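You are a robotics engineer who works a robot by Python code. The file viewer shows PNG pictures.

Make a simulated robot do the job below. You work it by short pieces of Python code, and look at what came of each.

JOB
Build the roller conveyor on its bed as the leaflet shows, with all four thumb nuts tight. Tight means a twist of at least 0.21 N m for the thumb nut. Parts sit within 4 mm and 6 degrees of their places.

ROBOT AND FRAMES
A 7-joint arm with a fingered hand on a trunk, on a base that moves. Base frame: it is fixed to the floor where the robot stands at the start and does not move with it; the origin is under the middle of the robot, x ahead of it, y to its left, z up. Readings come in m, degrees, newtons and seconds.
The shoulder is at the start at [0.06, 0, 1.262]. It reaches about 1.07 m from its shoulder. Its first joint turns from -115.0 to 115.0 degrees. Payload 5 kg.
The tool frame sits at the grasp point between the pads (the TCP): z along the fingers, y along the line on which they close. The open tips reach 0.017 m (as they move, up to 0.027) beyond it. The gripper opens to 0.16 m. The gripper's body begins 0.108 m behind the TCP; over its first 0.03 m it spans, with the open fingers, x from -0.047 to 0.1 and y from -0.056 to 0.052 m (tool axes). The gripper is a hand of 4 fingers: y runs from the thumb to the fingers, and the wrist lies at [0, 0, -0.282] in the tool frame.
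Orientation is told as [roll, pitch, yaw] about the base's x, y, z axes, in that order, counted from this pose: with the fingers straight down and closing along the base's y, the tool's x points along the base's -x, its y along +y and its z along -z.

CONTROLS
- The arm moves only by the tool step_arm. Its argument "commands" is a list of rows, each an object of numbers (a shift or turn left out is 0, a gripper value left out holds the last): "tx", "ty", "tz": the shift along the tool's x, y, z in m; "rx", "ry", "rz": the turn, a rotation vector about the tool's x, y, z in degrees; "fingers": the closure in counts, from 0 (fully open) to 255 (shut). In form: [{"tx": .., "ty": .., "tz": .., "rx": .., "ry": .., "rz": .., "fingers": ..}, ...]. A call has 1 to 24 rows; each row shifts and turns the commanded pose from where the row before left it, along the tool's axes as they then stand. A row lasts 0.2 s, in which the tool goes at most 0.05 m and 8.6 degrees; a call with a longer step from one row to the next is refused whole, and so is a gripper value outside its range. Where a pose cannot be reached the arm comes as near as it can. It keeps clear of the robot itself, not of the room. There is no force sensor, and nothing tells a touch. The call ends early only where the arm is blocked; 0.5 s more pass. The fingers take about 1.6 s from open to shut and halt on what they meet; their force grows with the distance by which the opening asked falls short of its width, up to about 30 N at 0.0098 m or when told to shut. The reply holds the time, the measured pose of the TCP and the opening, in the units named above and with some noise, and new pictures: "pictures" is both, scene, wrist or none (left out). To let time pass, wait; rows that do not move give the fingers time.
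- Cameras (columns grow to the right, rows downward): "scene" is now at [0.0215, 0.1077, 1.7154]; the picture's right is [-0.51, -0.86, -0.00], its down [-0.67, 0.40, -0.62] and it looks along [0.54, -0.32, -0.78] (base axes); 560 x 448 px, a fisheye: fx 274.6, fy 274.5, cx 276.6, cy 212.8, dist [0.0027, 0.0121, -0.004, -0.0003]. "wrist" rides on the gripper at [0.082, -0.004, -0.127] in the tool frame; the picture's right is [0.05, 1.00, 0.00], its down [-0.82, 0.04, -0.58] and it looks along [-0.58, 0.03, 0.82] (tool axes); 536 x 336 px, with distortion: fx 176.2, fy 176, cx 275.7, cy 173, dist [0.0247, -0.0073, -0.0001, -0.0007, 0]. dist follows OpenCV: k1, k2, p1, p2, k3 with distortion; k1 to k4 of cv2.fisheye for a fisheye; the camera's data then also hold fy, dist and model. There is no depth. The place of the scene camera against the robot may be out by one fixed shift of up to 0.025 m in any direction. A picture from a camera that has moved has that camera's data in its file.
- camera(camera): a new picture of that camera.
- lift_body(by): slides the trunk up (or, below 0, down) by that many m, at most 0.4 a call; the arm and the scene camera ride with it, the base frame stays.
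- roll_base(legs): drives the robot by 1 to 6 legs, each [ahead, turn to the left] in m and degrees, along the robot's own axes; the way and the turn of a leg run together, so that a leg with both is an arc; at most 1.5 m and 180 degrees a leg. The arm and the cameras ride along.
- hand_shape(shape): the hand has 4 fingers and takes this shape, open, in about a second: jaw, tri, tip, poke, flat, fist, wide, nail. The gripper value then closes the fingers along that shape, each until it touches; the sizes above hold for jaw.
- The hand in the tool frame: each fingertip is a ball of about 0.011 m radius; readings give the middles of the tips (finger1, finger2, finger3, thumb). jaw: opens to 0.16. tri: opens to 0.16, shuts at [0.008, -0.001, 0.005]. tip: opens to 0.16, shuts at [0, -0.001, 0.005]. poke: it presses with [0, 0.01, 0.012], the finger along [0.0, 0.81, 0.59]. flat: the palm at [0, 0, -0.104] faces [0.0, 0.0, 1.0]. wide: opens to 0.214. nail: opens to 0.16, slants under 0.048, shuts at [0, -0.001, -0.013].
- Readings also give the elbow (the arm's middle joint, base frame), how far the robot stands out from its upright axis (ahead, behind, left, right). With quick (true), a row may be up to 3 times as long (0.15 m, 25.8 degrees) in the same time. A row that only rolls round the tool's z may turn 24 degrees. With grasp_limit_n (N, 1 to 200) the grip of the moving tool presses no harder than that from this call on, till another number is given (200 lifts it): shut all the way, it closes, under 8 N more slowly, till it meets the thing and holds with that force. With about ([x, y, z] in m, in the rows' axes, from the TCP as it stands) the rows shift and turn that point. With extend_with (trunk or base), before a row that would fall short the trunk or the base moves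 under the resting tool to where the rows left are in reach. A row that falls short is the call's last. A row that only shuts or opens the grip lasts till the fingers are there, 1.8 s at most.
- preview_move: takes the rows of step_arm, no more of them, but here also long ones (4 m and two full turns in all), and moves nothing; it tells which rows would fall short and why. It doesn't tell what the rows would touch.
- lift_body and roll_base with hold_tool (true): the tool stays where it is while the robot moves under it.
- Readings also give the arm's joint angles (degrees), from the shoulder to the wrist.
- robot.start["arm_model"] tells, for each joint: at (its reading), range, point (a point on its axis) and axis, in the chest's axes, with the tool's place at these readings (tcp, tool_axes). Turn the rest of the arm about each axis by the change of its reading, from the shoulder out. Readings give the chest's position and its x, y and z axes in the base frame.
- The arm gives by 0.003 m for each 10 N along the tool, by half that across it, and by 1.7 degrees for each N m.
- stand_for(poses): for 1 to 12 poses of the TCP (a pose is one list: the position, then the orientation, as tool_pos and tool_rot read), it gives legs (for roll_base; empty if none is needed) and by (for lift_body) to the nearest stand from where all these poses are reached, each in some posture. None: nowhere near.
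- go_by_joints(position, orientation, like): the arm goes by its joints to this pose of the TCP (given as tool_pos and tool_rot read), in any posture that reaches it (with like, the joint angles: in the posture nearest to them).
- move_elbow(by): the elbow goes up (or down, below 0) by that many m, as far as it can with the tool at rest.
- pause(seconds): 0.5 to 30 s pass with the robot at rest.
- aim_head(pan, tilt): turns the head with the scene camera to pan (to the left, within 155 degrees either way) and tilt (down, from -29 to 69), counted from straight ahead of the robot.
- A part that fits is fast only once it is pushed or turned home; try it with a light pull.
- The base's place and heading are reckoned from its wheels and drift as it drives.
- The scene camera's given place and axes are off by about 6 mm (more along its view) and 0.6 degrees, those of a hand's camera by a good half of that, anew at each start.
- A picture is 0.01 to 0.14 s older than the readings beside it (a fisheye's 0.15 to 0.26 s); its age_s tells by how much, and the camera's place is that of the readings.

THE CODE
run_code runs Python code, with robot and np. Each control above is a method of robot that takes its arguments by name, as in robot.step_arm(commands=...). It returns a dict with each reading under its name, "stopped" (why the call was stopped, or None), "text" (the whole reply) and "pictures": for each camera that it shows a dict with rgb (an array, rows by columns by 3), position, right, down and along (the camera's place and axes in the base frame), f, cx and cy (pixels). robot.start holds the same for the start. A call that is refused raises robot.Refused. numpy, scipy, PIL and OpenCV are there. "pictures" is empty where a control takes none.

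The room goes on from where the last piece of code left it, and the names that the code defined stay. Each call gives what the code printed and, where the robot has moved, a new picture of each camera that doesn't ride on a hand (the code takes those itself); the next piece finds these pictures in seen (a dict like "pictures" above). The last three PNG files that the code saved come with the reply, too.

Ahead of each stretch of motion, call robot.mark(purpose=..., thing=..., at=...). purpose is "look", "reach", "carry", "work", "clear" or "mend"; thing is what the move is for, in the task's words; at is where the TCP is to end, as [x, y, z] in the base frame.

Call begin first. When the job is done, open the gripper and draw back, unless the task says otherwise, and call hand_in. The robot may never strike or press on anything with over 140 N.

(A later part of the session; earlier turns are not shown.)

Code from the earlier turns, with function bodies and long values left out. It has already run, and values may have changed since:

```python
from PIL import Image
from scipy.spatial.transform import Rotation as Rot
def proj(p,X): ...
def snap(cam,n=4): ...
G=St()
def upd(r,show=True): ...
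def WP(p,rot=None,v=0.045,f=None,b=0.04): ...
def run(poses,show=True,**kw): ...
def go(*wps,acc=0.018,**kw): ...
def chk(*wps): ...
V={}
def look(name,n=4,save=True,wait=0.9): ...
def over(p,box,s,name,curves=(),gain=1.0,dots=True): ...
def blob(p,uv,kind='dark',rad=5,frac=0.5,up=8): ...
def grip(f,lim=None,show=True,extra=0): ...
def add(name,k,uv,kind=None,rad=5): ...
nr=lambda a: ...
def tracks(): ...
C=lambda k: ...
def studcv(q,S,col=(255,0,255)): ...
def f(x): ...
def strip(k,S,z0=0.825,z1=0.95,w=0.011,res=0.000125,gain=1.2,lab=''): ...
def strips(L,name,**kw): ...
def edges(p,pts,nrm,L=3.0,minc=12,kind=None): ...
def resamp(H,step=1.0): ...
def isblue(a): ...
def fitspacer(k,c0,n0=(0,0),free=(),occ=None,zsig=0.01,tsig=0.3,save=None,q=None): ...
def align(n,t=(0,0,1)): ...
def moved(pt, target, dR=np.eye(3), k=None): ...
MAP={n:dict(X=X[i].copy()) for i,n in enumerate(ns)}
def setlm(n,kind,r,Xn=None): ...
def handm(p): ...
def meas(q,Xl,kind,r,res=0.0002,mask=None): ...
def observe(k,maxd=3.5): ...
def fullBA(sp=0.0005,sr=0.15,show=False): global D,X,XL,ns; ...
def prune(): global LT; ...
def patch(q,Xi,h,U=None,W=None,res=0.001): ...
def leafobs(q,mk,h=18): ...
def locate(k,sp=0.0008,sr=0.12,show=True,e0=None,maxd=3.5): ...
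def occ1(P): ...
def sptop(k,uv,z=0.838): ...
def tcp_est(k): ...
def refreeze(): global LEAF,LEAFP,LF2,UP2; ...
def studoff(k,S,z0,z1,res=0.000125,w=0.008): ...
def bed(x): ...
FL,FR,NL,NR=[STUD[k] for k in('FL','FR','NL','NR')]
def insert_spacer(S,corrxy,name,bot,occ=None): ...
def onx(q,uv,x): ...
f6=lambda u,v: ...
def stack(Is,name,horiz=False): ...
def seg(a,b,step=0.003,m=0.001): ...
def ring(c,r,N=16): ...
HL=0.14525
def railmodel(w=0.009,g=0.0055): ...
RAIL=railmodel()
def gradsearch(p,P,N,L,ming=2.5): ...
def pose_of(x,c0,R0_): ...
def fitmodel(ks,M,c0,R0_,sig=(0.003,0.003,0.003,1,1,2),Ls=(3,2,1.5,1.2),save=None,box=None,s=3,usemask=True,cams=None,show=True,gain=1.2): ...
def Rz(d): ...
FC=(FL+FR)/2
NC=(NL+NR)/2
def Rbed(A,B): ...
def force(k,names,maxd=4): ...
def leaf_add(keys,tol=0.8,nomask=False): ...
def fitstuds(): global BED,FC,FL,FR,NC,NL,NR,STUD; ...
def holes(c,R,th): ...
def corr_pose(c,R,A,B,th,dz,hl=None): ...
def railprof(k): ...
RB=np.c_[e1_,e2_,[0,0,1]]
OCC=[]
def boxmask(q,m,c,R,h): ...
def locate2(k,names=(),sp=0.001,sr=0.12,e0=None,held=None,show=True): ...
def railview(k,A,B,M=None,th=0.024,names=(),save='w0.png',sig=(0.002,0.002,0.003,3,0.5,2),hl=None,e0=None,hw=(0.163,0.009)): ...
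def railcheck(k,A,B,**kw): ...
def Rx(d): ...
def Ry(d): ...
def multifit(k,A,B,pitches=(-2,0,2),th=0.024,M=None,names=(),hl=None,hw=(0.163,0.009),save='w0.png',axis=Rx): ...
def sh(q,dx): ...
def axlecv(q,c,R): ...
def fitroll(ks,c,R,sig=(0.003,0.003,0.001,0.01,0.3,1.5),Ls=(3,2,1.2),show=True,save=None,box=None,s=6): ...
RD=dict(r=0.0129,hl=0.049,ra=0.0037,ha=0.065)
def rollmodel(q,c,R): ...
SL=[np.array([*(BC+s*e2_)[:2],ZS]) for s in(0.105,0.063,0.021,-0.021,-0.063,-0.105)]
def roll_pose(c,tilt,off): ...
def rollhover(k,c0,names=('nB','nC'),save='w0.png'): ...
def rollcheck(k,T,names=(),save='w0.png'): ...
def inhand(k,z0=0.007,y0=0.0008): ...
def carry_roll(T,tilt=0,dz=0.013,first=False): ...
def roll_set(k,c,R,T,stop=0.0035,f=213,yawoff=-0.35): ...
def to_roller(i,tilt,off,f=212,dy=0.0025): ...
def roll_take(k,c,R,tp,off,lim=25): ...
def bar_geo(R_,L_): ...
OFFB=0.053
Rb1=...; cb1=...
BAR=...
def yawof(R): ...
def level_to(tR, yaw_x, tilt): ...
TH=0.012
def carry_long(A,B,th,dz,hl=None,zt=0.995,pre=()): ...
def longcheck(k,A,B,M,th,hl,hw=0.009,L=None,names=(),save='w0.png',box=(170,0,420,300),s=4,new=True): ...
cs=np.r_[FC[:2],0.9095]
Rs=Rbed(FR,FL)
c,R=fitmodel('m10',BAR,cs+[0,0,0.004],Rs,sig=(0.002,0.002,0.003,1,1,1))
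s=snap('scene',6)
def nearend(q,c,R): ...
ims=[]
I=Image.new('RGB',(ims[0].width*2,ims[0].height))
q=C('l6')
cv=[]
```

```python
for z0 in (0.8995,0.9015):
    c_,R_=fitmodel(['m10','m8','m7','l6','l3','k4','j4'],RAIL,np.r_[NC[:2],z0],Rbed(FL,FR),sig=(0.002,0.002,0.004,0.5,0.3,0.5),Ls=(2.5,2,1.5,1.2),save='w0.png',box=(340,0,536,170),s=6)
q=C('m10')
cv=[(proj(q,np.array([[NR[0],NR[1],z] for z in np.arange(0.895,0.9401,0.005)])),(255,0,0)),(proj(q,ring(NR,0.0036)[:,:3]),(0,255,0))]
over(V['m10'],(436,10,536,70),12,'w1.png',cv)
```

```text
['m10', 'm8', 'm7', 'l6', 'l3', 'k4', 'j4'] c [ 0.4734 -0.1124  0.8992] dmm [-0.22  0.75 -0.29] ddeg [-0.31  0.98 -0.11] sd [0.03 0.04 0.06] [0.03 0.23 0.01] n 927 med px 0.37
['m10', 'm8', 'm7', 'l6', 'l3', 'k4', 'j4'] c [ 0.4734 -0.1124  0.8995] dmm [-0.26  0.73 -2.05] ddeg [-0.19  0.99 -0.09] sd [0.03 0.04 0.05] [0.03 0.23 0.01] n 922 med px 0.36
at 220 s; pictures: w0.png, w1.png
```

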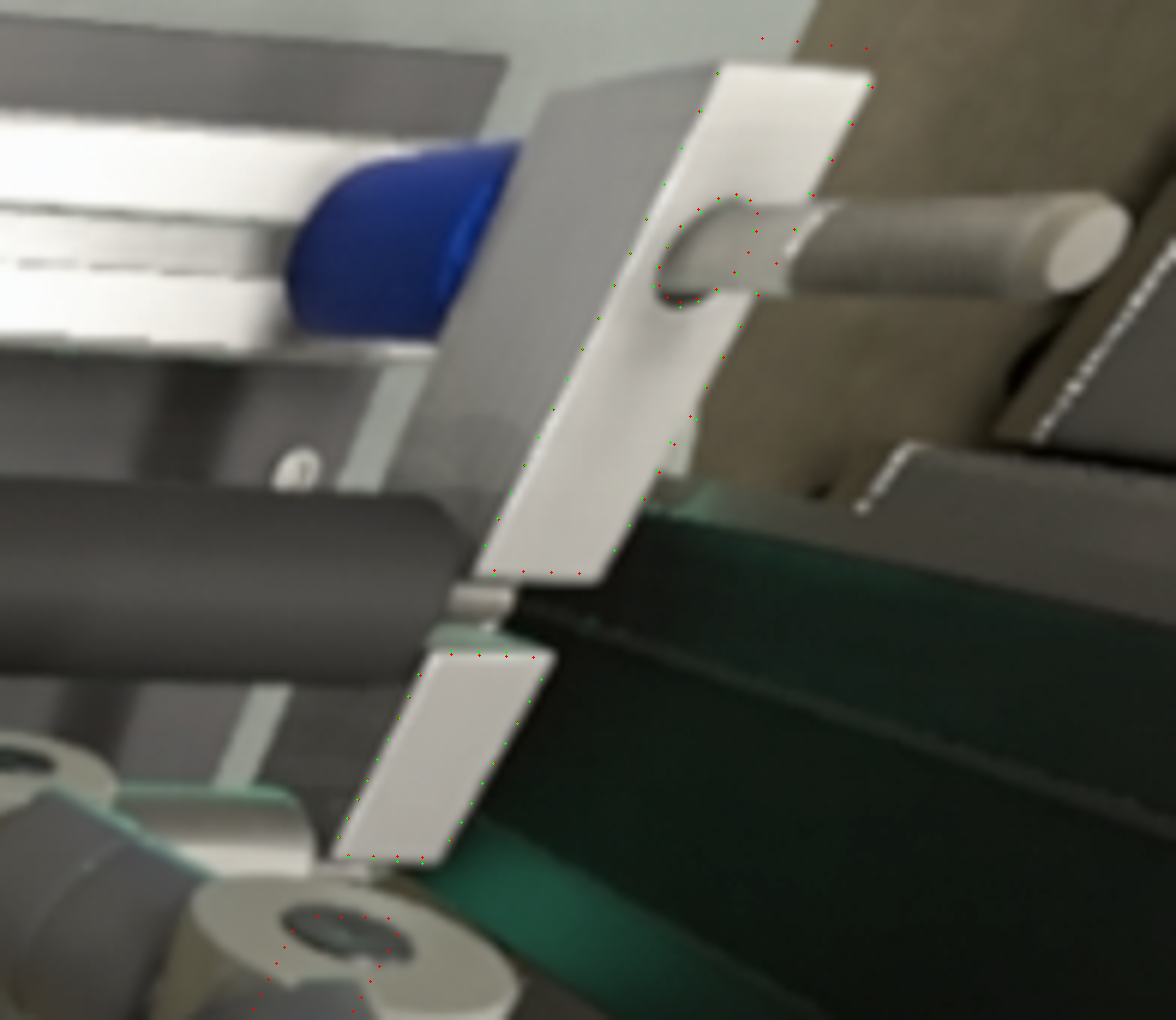

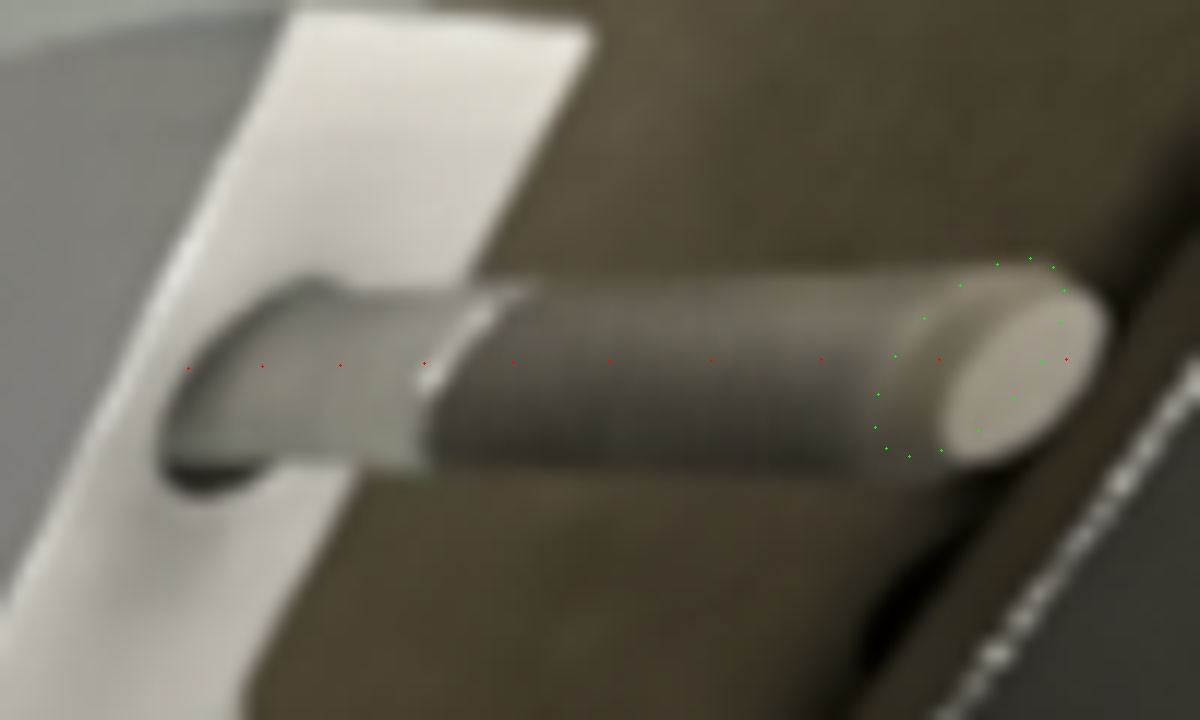

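```python
OCC.append((np.r_[FC[:2],0.906],Rs.copy(),np.array([0.163,0.009,0.007])))
d1=-Rb1[:,0]; d1[2]=0; d1/=np.linalg.norm(d1); y1=np.degrees(np.arctan2(d1[1],d1[0]))
pg=np.r_[(cb1+OFFB*d1)[:2],0.8178]
robot.mark(purpose='clear',thing='yellow bar',at=(G.p+[0,0,0.06]).tolist())
robot.mark(purpose='reach',thing='second yellow bar',at=pg.tolist())
m=(G.p+pg)/2
W=[WP(G.p+[0,0,0.02],v=0.02,b=0.01),WP([G.p[0],G.p[1]+0.01,0.99],[3,0,80],b=0.03),WP([m[0],m[1],1.0],[3,0,-5],b=0.05),WP([pg[0],pg[1]-0.01,0.96],[3,0,y1-170],f=212,b=0.05),WP(pg+[0,0,0.06],[3,0,y1-180],b=0.01),WP(pg+[0,0,0.028],v=0.02)]
chk(*W)
go(*W)
look('n1',4,save=False)
locate2('n1'); tp,tR=tcp_est('n1')
c,R=fitmodel('n1',BAR,cb1,Rz(y1),sig=(0.002,0.002,0.001,0.3,0.2,1),save='w0.png',box=(130,0,440,290),s=4); print(tp,tR.T@(c-tp))
```

```text
28 rows: every row is in reach
fingertips at the last pose, as now bent (base frame): [[0.605, 0.316, 0.839], [0.602, 0.287, 0.838], [0.599, 0.257, 0.838], [0.554, 0.292, 0.838]]
t 226.0 pos [0.5782, 0.2897, 0.8423] rot [3.0, -0.2, -96.0] open 0.0247 stop None
  q [-35.2, 53.2, 6.0, 101.9, -24.6, 27.9, 53.6] base [0.0943, -0.0506, -0.1] chest [0.0931, -0.0529, 1.2627]
  tips [[0.03, 0.0232, 0.0056], [0.0003, 0.024, 0.0074], [-0.0293, 0.0234, 0.007], [0.0, -0.0259, 0.0052]]
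  rows 28 meas-cmd mm [-0.4 -1.3 -3.5] deg [-0.2   0.02  0.02]
n1 located ['y1R', 'y1L'] 0 edges 9 mm [-1.29 -1.02 -0.42] deg [-0.03  0.04  0.1 ] res [0.02 0.03] 0.02
['n1'] c [0.5733 0.2373 0.8126] dmm [ 0.18 -0.99 -0.14] ddeg [-0.08  0.01  0.13] sd [0.08 0.11 0.47] [0.18 0.2  0.04] n 147 med px 0.16
[0.5778 0.2895 0.8421] [-0.0522 -0.0006  0.0298]
at 226 s; pictures: scene, w0.png
```

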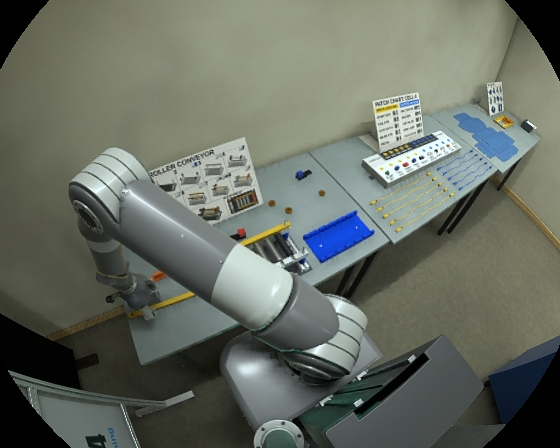

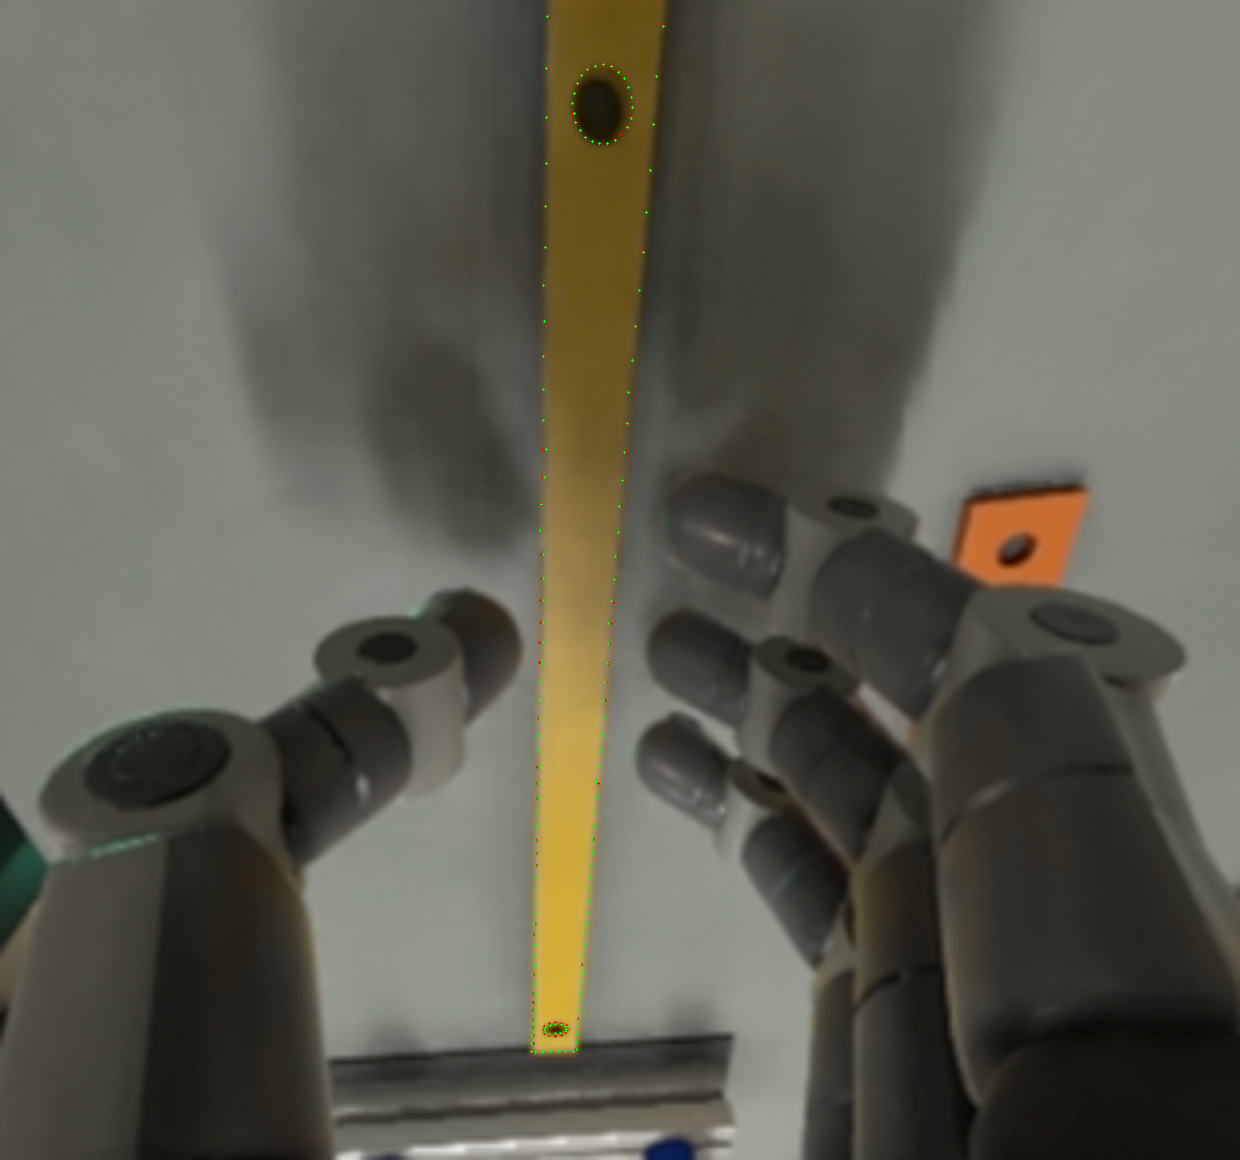

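```python
Rc,Rt=level_to(tR,yawof(R),3)
tgt=c+R@np.array([OFFB,0,0])-Rt[:,1]*0.0002; tgt[2]=0.8168
pc=G.p+(tgt-tp)
go(WP([pc[0],pc[1],G.p[2]-0.012],Rc,f=216,v=0.012,b=0.004),WP(pc,v=0.008))
look('n2',3,save=False,wait=0.2); locate2('n2'); tp,tR=tcp_est('n2')
c,R=fitmodel('n2',BAR,c,R,sig=(0.002,0.002,0.001,0.3,0.2,1)); print(tp,tR.T@(c-tp))
if (tR.T@(c-tp))[2]<0.0062:
    grip(255,22); upd(robot.pause(seconds=1.2))
    look('n3',3,save=False,wait=0.2); locate2('n3'); tp,tR=tcp_est('n3')
    c,R=fitmodel('n3',BAR,c,R,sig=(0.002,0.002,0.001,1,0.5,1),save='w0.png',box=(180,0,440,290),s=4)
    print(tp,tR.T@(c-tp),np.array(G.last['tool_pos'])-G.p)
```

```text
t 226.9 pos [0.5789, 0.2896, 0.82] rot [2.8, -0.2, -96.0] open 0.0246 stop None
  q [-35.6, 56.2, 5.5, 100.4, -24.4, 26.2, 54.2] base [0.0943, -0.0506, -0.1] chest [0.0927, -0.0531, 1.2629]
  tips [[0.03, 0.0232, 0.0056], [0.0003, 0.024, 0.0074], [-0.0309, 0.023, 0.0071], [0.0003, -0.025, 0.0038]]
  rows 3 meas-cmd mm [-0.5 -1.9 -0.5] deg [-0.45  0.2  -0.1 ]
n2 located ['y1R', 'y1L'] 0 edges 0 mm [ 1.43 -0.45 -0.91] deg [ 0.05 -0.05  0.01] res [0.02 0.01] 0.02
['n2'] c [0.5734 0.2375 0.8124] dmm [ 0.11  0.21 -0.2 ] ddeg [-0.12  0.01 -0.04] sd [0.07 0.11 0.41] [0.16 0.2  0.03] n 145 med px 0.16
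[0.5785 0.2897 0.8191] [-0.0524  0.0001  0.007 ]
at 227 s; pictures: scene
```

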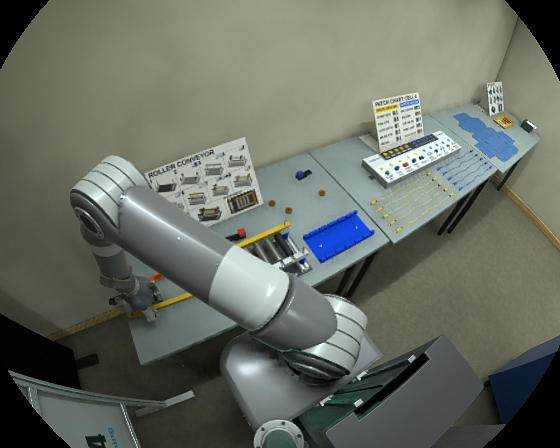

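```python
run([(G.p+[0,0,-0.0005],G.R,226)],grasp_limit_n=22,show=False)
grip(255,22); upd(robot.pause(seconds=1.2))
look('n3',3,save=False,wait=0.2); locate2('n3'); tp,tR=tcp_est('n3')
c,R=fitmodel('n3',BAR,c,R,sig=(0.002,0.002,0.001,1,0.5,1),save='w0.png',box=(180,70,380,220),s=6,gain=1.6)
print(tp,tR.T@(c-tp),np.array(G.last['tool_pos'])-G.p)
```

```text
t 228.9 pos [0.579, 0.2887, 0.8196] rot [3.0, -0.3, -96.0] open 0.0184 stop None
  q [-35.8, 56.3, 5.3, 100.3, -24.4, 25.9, 54.4] base [0.0943, -0.0506, -0.1] chest [0.093, -0.0529, 1.2627]
  tips [[0.0295, 0.0196, 0.0051], [0.0004, 0.0177, 0.0056], [-0.0307, 0.0179, 0.006], [0.0002, -0.0184, 0.0016]]
t 230.1 pos [0.5791, 0.2887, 0.8198] rot [3.0, -0.3, -96.0] open 0.0179 stop None
  q [-35.7, 56.3, 5.3, 100.3, -24.4, 25.9, 54.4] base [0.0943, -0.0506, -0.1] chest [0.093, -0.0529, 1.2627]
  tips [[0.0301, 0.018, 0.0056], [0.0004, 0.0177, 0.0056], [-0.0307, 0.0179, 0.006], [0.0002, -0.0184, 0.0016]]
n3 located ['y1R'] 0 edges 0 mm [ 0.7   0.09 -0.29] deg [ 0.02 -0.02  0.05] res [0.02] 0.02
['n3'] c [0.575  0.2378 0.8131] dmm [1.61 0.31 0.74] ddeg [ 0.25 -0.01 -0.63] sd [0.09 0.12 0.52] [0.22 0.49 0.04] n 119 med px 0.15
[0.5791 0.2903 0.8184] [-0.0526  0.0012  0.0054] [-0.0003 -0.0028 -0.0002]
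at 230 s; pictures: scene, w0.png
```

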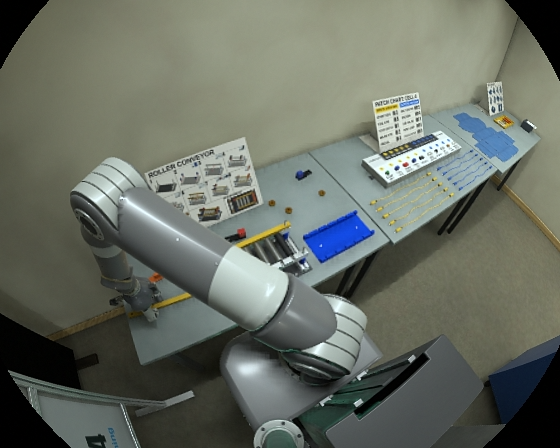

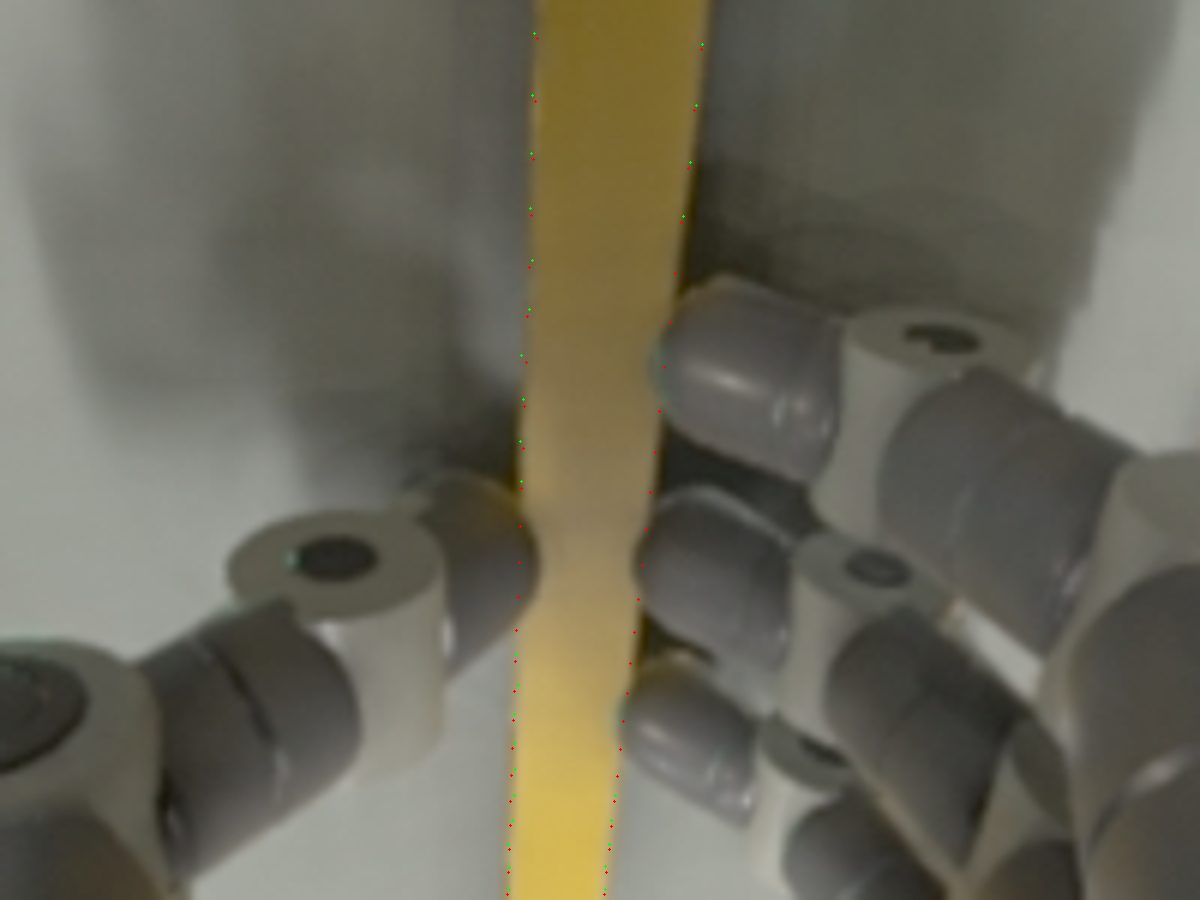

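```python
IN=(tR.T@(c-tp),tR.T@R)
for n in ('y1R','y1L'): MAP[n]['on']=False
pl=np.r_[NC[:2],0.922]+OFFB*RB[:,1]
robot.mark(purpose='carry',thing='second yellow bar',at=pl.tolist())
go(WP(G.p+[0.0,0,0.004],v=0.002,b=0.001),WP(G.p+[0.0,0,0.022],v=0.007))
look('n4',3,save=False,wait=0.2); locate2('n4'); tp,tR=tcp_est('n4')
c,R=fitmodel('n4',BAR,tp+tR@IN[0],tR@IN[1],sig=(0.002,0.002,0.002,2,2,1),save='w0.png',box=(180,0,440,290),s=4)
print(tp,tR.T@(c-tp),holes(c,R,0),G.last['opening'])
```

```text
t 231.5 pos [0.5795, 0.2896, 0.8397] rot [3.0, -0.2, -96.0] open 0.0178 stop None
  q [-35.3, 53.6, 5.8, 101.6, -24.3, 27.5, 53.4] base [0.0943, -0.0506, -0.1] chest [0.0937, -0.0531, 1.2624]
  tips [[0.0303, 0.0184, 0.004], [0.0004, 0.0177, 0.0056], [-0.0307, 0.0179, 0.006], [0.0002, -0.0184, 0.0016]]
  rows 5 meas-cmd mm [ 0.1 -1.9 -2.3] deg [-0.47  0.01 -0.1 ]
n4 located [] 0 edges 7 mm [-0.6   0.02 -0.27] deg [ 0.03  0.03 -0.06] res [] 0.0
['n4'] c [0.5736 0.2381 0.8349] dmm [-0.01 -0.2   0.19] ddeg [0.93 0.22 0.12] sd [0.09 0.14 0.63] [0.34 1.58 0.05] n 127 med px 0.17
[0.5777 0.2907 0.8399] [-0.0528  0.0012  0.0053] (array([0.59  , 0.3824, 0.8372]), array([0.5573, 0.0937, 0.8325])) 0.0178
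at 231 s; pictures: scene, w0.png
```

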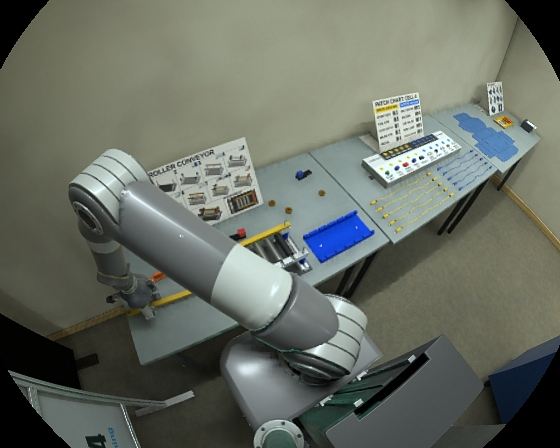

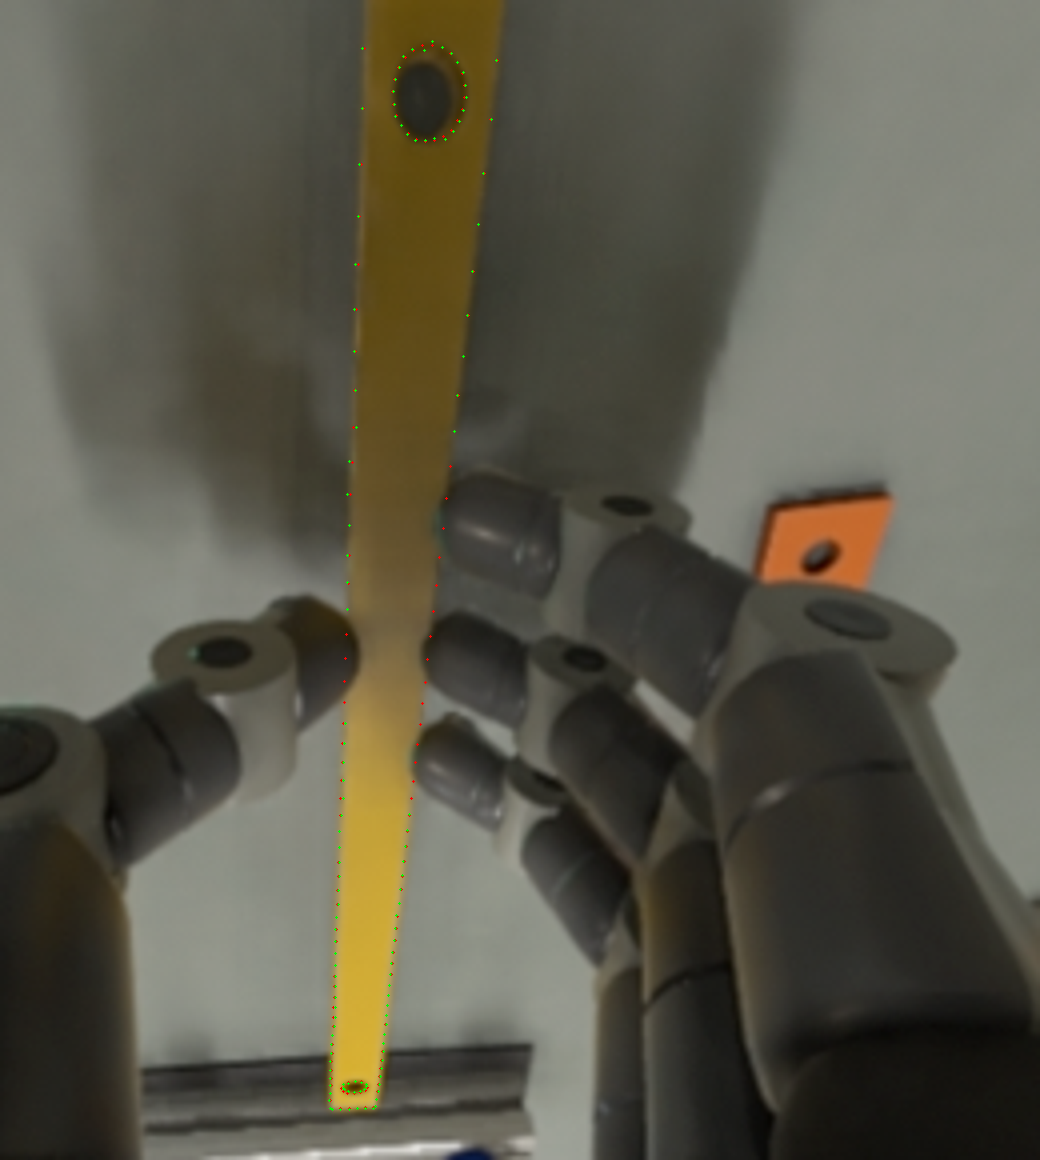

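```python
IN=(tR.T@(c-tp),tR.T@R)
r=upd(robot.pause(seconds=1.5)); print(r['text'])
look('n5',3,save=False,wait=0.0); locate2('n5'); tp,tR=tcp_est('n5')
c,R=fitmodel('n5',BAR,tp+tR@IN[0],tR@IN[1],sig=(0.002,0.002,0.002,2,2,1))
print(tp,tR.T@(c-tp),holes(c,R,0),G.last['opening'])
for k in ('n3','n4','n5','m5','m6','m7','m8'): print(k,blob(V[k],(268.5,272.5),'dark',4)[0])
```

```text
t 233.0 pos [0.5795, 0.2897, 0.8397] rot [3.0, -0.2, -96.0] open 0.0174 stop None
  q [-35.3, 53.6, 5.8, 101.6, -24.3, 27.5, 53.4] base [0.0943, -0.0506, -0.1] chest [0.0936, -0.0532, 1.2624]
  tips [[0.0298, 0.0185, 0.0063], [0.0004, 0.0177, 0.0056], [-0.0307, 0.0179, 0.006], [0.0002, -0.0184, 0.0016]]
clock: 233.0
tool_pos: [0.5795, 0.2897, 0.8397]
tool_rot: [3.0, -0.2, -96.0]
opening: 0.0174
shape: jaw
fingertips: [[0.0298, 0.0185, 0.0063], [0.0004, 0.0177, 0.0056], [-0.0307, 0.0179, 0.006], [0.0002, -0.0184, 0.0016]]
joint angles: [-35.3, 53.6, 5.8, 101.6, -24.3, 27.5, 53.4]
elbow: [0.4249, 0.1452, 1.4625]
trunk travel left (down, up): [-0.871, 0.119]
robot x, y, heading: [0.0943, -0.0506, -0.1]
stands out: [0.557, 0.302, 0.451, 0.345]
chest position: [0.0936, -0.0532, 1.2624]
chest axes: [[1.0, -0.001, -0.0001], [0.001, 1.0, -0.0002], [0.0001, 0.0002, 1.0]]
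head pan, tilt: [-30.9, 51.4]
n5 located [] 0 edges 6 mm [-0.1   0.   -0.05] deg [ 0.01  0.   -0.01] res [] 0.0
['n5'] c [0.574  0.2381 0.8352] dmm [-0.29  0.11  0.05] ddeg [-0.04  0.44 -0.26] sd [0.1  0.14 0.65] [0.35 1.59 0.05] n 126 med px 0.15
[0.5784 0.2907 0.8402] [-0.0527  0.0009  0.0052] (array([0.5909, 0.3824, 0.8373]), array([0.5571, 0.0939, 0.8331])) 0.0174
n3 [268.1048 272.8746]
n4 [268.2879 271.3364]
n5 [267.7105 271.4937]
m5 [268.0704 273.7796]
m6 [268.4896 272.8076]
m7 [268.4911 272.7954]
m8 [268.5319 272.786 ]
at 233 s; pictures: scene
```

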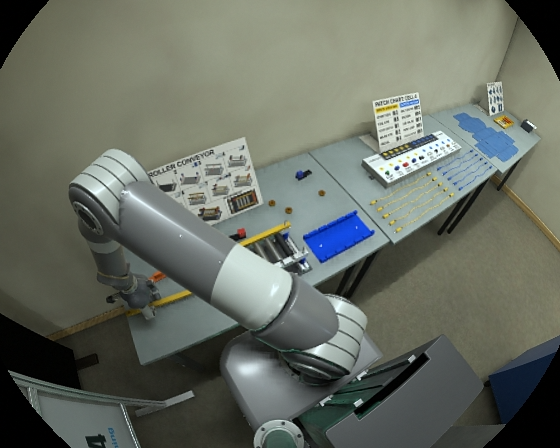

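```python
IN=(tR.T@(c-tp),tR.T@R)
def pose_long(c,R,A,B,th,dz,lev=1.0):
    # yaw onto the studs and take out the droop
    ex=R[:,0]; want=(A-B)/np.linalg.norm(A-B); want[2]=ex[2]*(1-lev); want/=np.linalg.norm(want)
    yaw=(np.arctan2(want[1],want[0])-np.arctan2(ex[1],ex[0])+np.pi)%(2*np.pi)-np.pi
    d1_=Rz(np.degrees(yaw)); ex2=d1_@ex; ax=np.cross(ex2,want); dR=Rot.from_rotvec(ax).as_matrix()@d1_
    return moved(c-R[:,2]*th,(A+B)/2+[0,0,dz],dR)
p2,R2=pose_long(G.p+G.R@IN[0],G.R@IN[1],NL,NR,TH,0.0105,0.8)
W=[WP([G.p[0]-0.003,G.p[1]+0.003,0.997],b=0.03),WP([p2[0],p2[1],0.997],R2,b=0.02),WP(p2+[0,0,0.008],v=0.02,b=0.004),WP(p2,v=0.008)]
chk(*W); go(*W,acc=0.012)
c,R,tp,tR=longcheck('n6',NL,NR,BAR,TH,HL,box=(150,0,536,300),s=3)
```

```text
16 rows: every row is in reach
fingertips at the last pose, as now bent (base frame): [[0.494, -0.033, 0.957], [0.493, -0.063, 0.958], [0.492, -0.093, 0.958], [0.457, -0.062, 0.96]]
t 236.8 pos [0.4742, -0.0611, 0.9626] rot [2.8, -0.8, -91.8] open 0.0174 stop None
  q [5.9, 19.6, 5.5, 145.4, -16.2, 14.6, 9.5] base [0.0943, -0.0506, -0.1] chest [0.0934, -0.0534, 1.2624]
  tips [[0.0308, 0.0177, 0.0051], [0.0004, 0.0177, 0.0056], [-0.0305, 0.0164, 0.0061], [0.0002, -0.0184, 0.0016]]
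  rows 17 meas-cmd mm [-0.1 -0.7 -0.5] deg [-0.06  0.15 -0.04]
n6 located ['sNR', 'sNL'] 12 edges 31 mm [-0.45 -0.12  0.64] deg [ 0.03 -0.02  0.07] res [0.29 0.17] 0.17
['n6'] c [ 0.4729 -0.1128  0.9574] dmm [-0.06 -0.13 -0.71] ddeg [ 0.04 -0.15 -0.24] sd [0.09 0.11 0.45] [0.2  0.93 0.04] n 124 med px 0.26
true-cmd [-0.8  0.5 -0.8] A [-0.1  0.4  9.5] B [-1.7  0.3  8.9] in tool [-0.0529  0.0008  0.0059]
at 237 s; pictures: scene, w0.png
```

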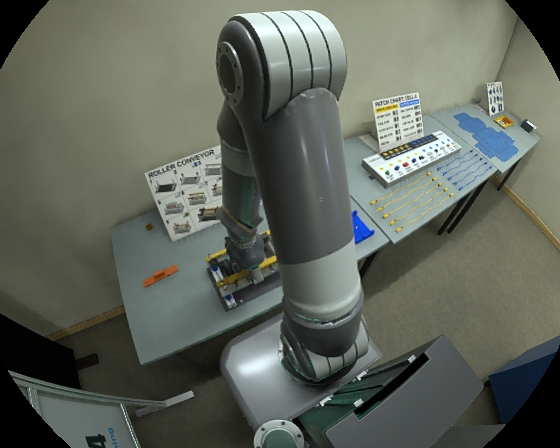

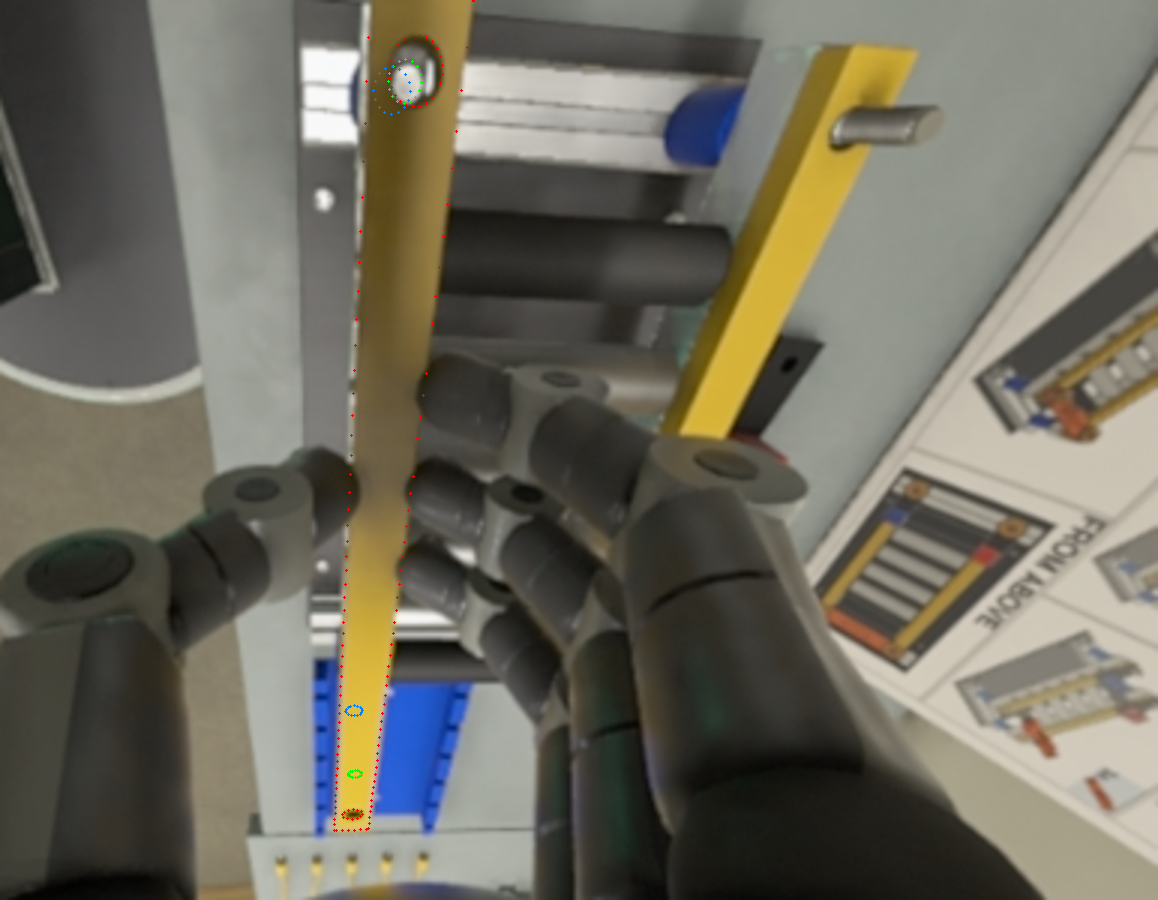

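```python
IN=(tR.T@(c-tp),tR.T@R)
over(V['n6'],(350,0,480,150),7,'w1.png',[],gain=1.3)
p2,R2=corr_pose(c,R,NL,NR,TH,0.003)
go(WP(p2,R2,v=0.004))
c,R,tp,tR=longcheck('n7',NL,NR,BAR,TH,HL,box=(258,0,318,50),s=16)
```

```text
t 237.5 pos [0.4748, -0.0619, 0.9567] rot [2.8, -0.9, -91.8] open 0.0174 stop None
  q [5.3, 20.9, 4.7, 145.2, -16.3, 13.3, 10.2] base [0.0943, -0.0506, -0.1] chest [0.0937, -0.0534, 1.2624]
  tips [[0.0308, 0.0177, 0.0051], [0.0004, 0.0177, 0.0056], [-0.0305, 0.0164, 0.0061], [0.0002, -0.0184, 0.0016]]
  rows 2 meas-cmd mm [-0.1 -1.2 -0.3] deg [-0.16  0.15 -0.37]
n7 located ['sNR', 'sNL'] 11 edges 30 mm [-0.3  -0.28 -0.36] deg [ 0.03 -0.01 -0.03] res [0.17 0.06] 0.16
['n7'] c [ 0.4737 -0.1133  0.9509] dmm [ 0.02  0.11 -0.19] ddeg [-0.09 -0.25  0.01] sd [0.09 0.11 0.44] [0.19 0.93 0.04] n 125 med px 0.21
true-cmd [-0.6  0.2 -0.8] A [ 0.7 -0.1  2.9] B [-0.8 -0.2  2.5] in tool [-0.0527  0.0008  0.0061]
at 237 s; pictures: scene, w1.png, w0.png
```

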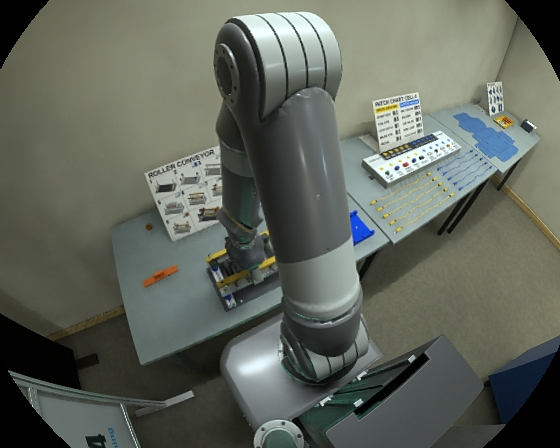

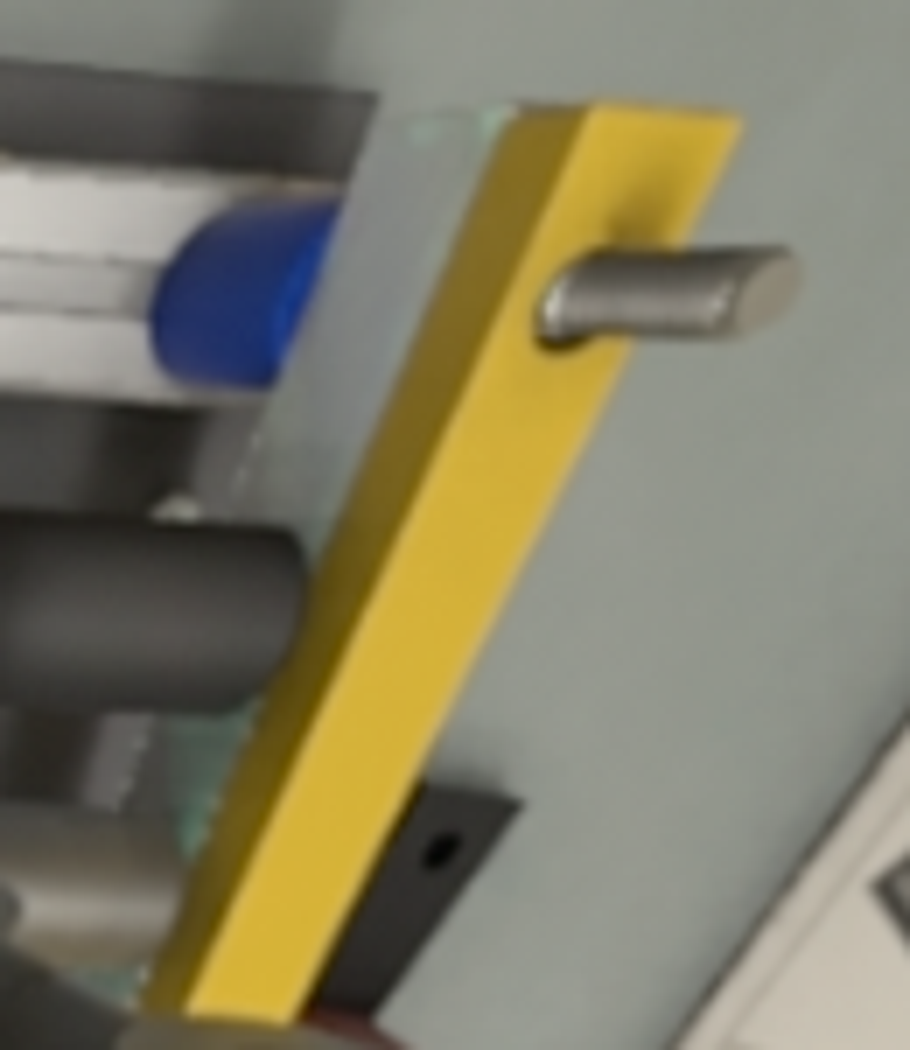

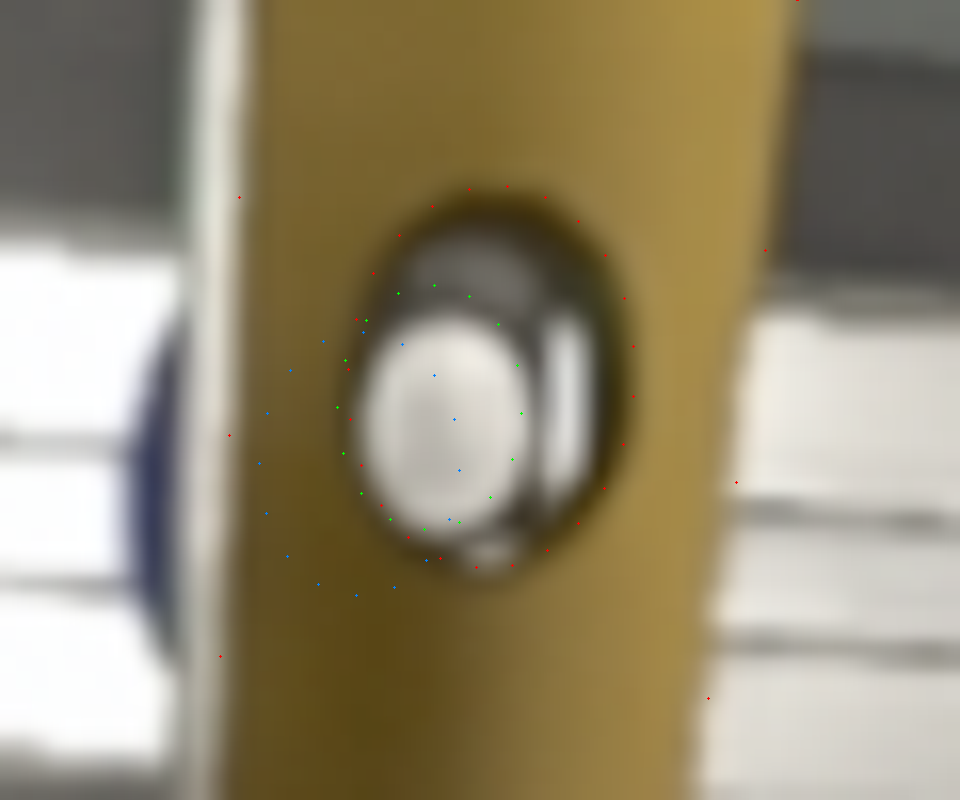

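```python
IN=(tR.T@(c-tp),tR.T@R)
a,b=holes(c,R,TH)
p2,R2=moved(a,a+[0,-0.0002,-0.0008],Rz(0.18))
run([(p2,R2,None),(p2,R2,None),(p2-[0,0,0.003],R2,None),(p2-[0,0,0.007],R2,None)])
c,R,tp,tR=longcheck('n8',NL,NR,BAR,TH,HL)
```

```text
t 238.8 pos [0.4758, -0.0622, 0.95] rot [2.8, -0.9, -91.3] open 0.0174 stop None
  q [4.9, 22.2, 4.2, 145.0, -16.5, 11.9, 10.5] base [0.0943, -0.0506, -0.1] chest [0.0935, -0.0533, 1.2624]
  tips [[0.0308, 0.0177, 0.0051], [0.0004, 0.0177, 0.0056], [-0.0305, 0.0164, 0.0061], [0.0002, -0.0184, 0.0016]]
  rows 4 meas-cmd mm [ 0.6 -1.3  0.8] deg [-0.16  0.15 -0.05]
n8 located ['sNR', 'sNL'] 9 edges 29 mm [-0.97 -0.21  0.52] deg [-0.01  0.05  0.03] res [0.18 0.28] 0.18
['n8'] c [ 0.4744 -0.1136  0.9435] dmm [ 0.02  0.02 -0.17] ddeg [-0.05 -0.15 -0.08] sd [0.08 0.1  0.42] [0.18 0.94 0.04] n 120 med px 0.17
true-cmd [-0.7  0.1 -0.3] A [ 0.3 -0.3 -4.6] B [ 1.  -0.6 -4.9] in tool [-0.0527  0.0008  0.0062]
at 239 s; pictures: scene, w0.png
```

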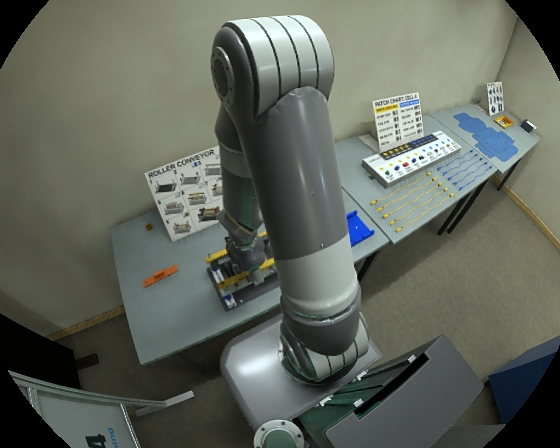

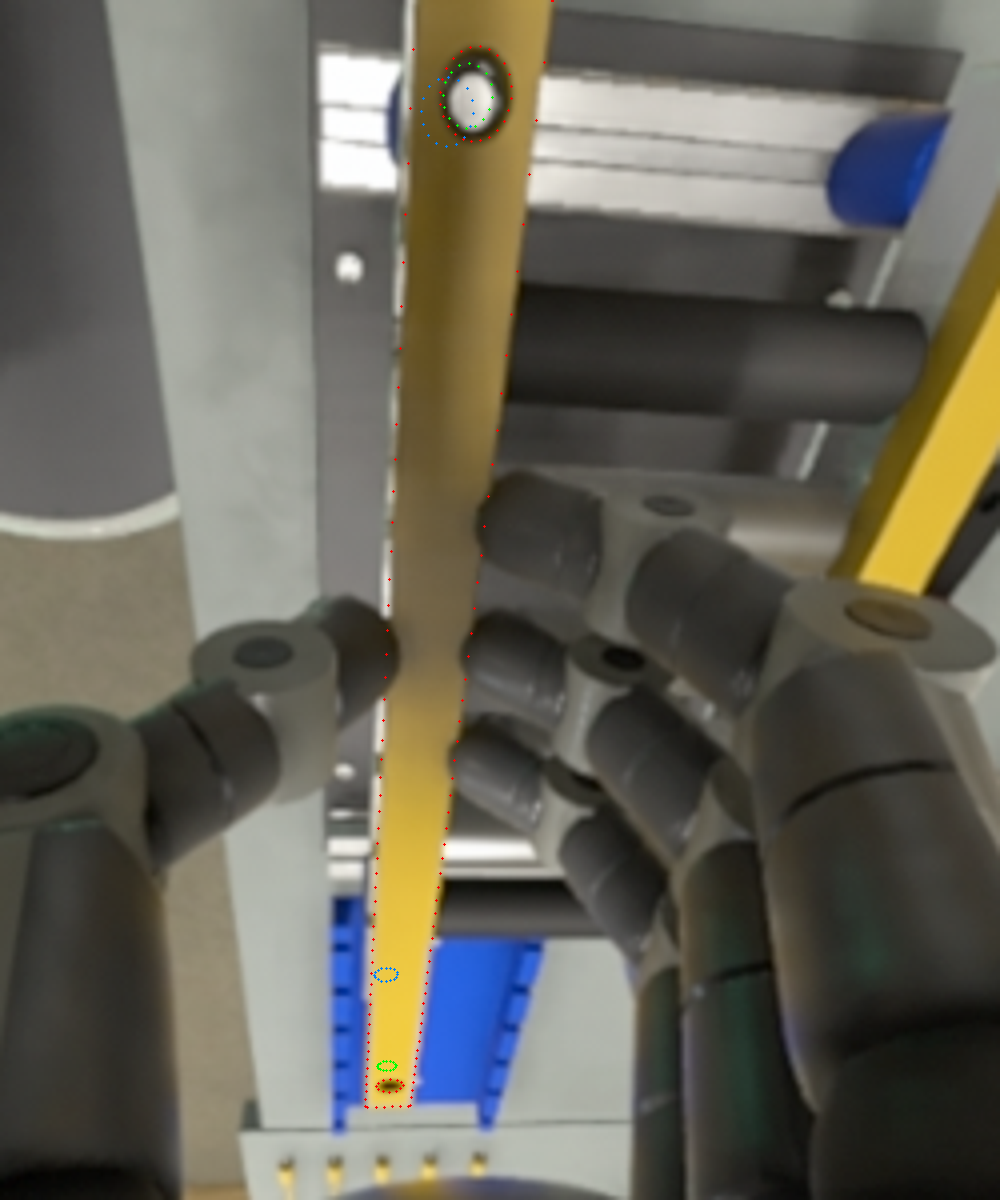

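```python
go(WP(G.p+[0,0.0003,-0.0255],Rz(-0.1)@G.R,v=0.008))
grip(214)
look('n9',4,save=False,wait=0.4)
cs=np.r_[NC[:2],0.912]; Rs=Rbed(NL,NR)
locate2('n9',held=(cs-[0,0,0.006],Rs,np.array([0.163,0.009,0.006])))
c,R=fitmodel('n9',BAR,cs,Rs,sig=(0.002,0.002,0.003,1,1,1),save='w0.png',box=(170,0,536,300),s=3); print(holes(c,R,0),NL,NR)
```

```text
t 240.1 pos [0.4755, -0.0622, 0.9242] rot [2.8, -0.9, -91.3] open 0.0174 stop None
  q [2.3, 27.2, 1.5, 144.4, -16.2, 6.7, 13.0] base [0.0943, -0.0506, -0.1] chest [0.0935, -0.0534, 1.2624]
  tips [[0.0308, 0.0177, 0.0051], [0.0004, 0.0177, 0.0056], [-0.0305, 0.0164, 0.0061], [0.0002, -0.0184, 0.0016]]
  rows 4 meas-cmd mm [ 0.3 -1.6  0.5] deg [-0.16  0.15  0.05]
t 241.4 pos [0.4755, -0.0622, 0.9242] rot [2.8, -1.0, -91.3] open 0.0254 stop None
  q [2.0, 27.2, 1.3, 144.4, -16.2, 6.7, 13.0] base [0.0943, -0.0506, -0.1] chest [0.0935, -0.0534, 1.2624]
  tips [[0.0298, 0.0228, 0.0065], [0.0002, 0.0225, 0.0056], [-0.0295, 0.0228, 0.0064], [0.0001, -0.0244, 0.0042]]
n9 located ['sNR', 'sNL'] 7 edges 40 mm [-0.18  0.14  0.68] deg [-0.06 -0.03  0.07] res [0.06 0.31] 0.15
['n9'] c [ 0.4741 -0.1129  0.9127] dmm [0.5  0.27 0.69] ddeg [-0.33 -0.31 -0.02] sd [0.1  0.19 0.59] [0.25 0.94 0.05] n 126 med px 0.26
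(array([0.4803, 0.0322, 0.9119]), array([ 0.468 , -0.258 ,  0.9135])) [0.4797 0.0319 0.9362] [ 0.4676 -0.2582  0.9362]
at 241 s; pictures: scene, w0.png
```

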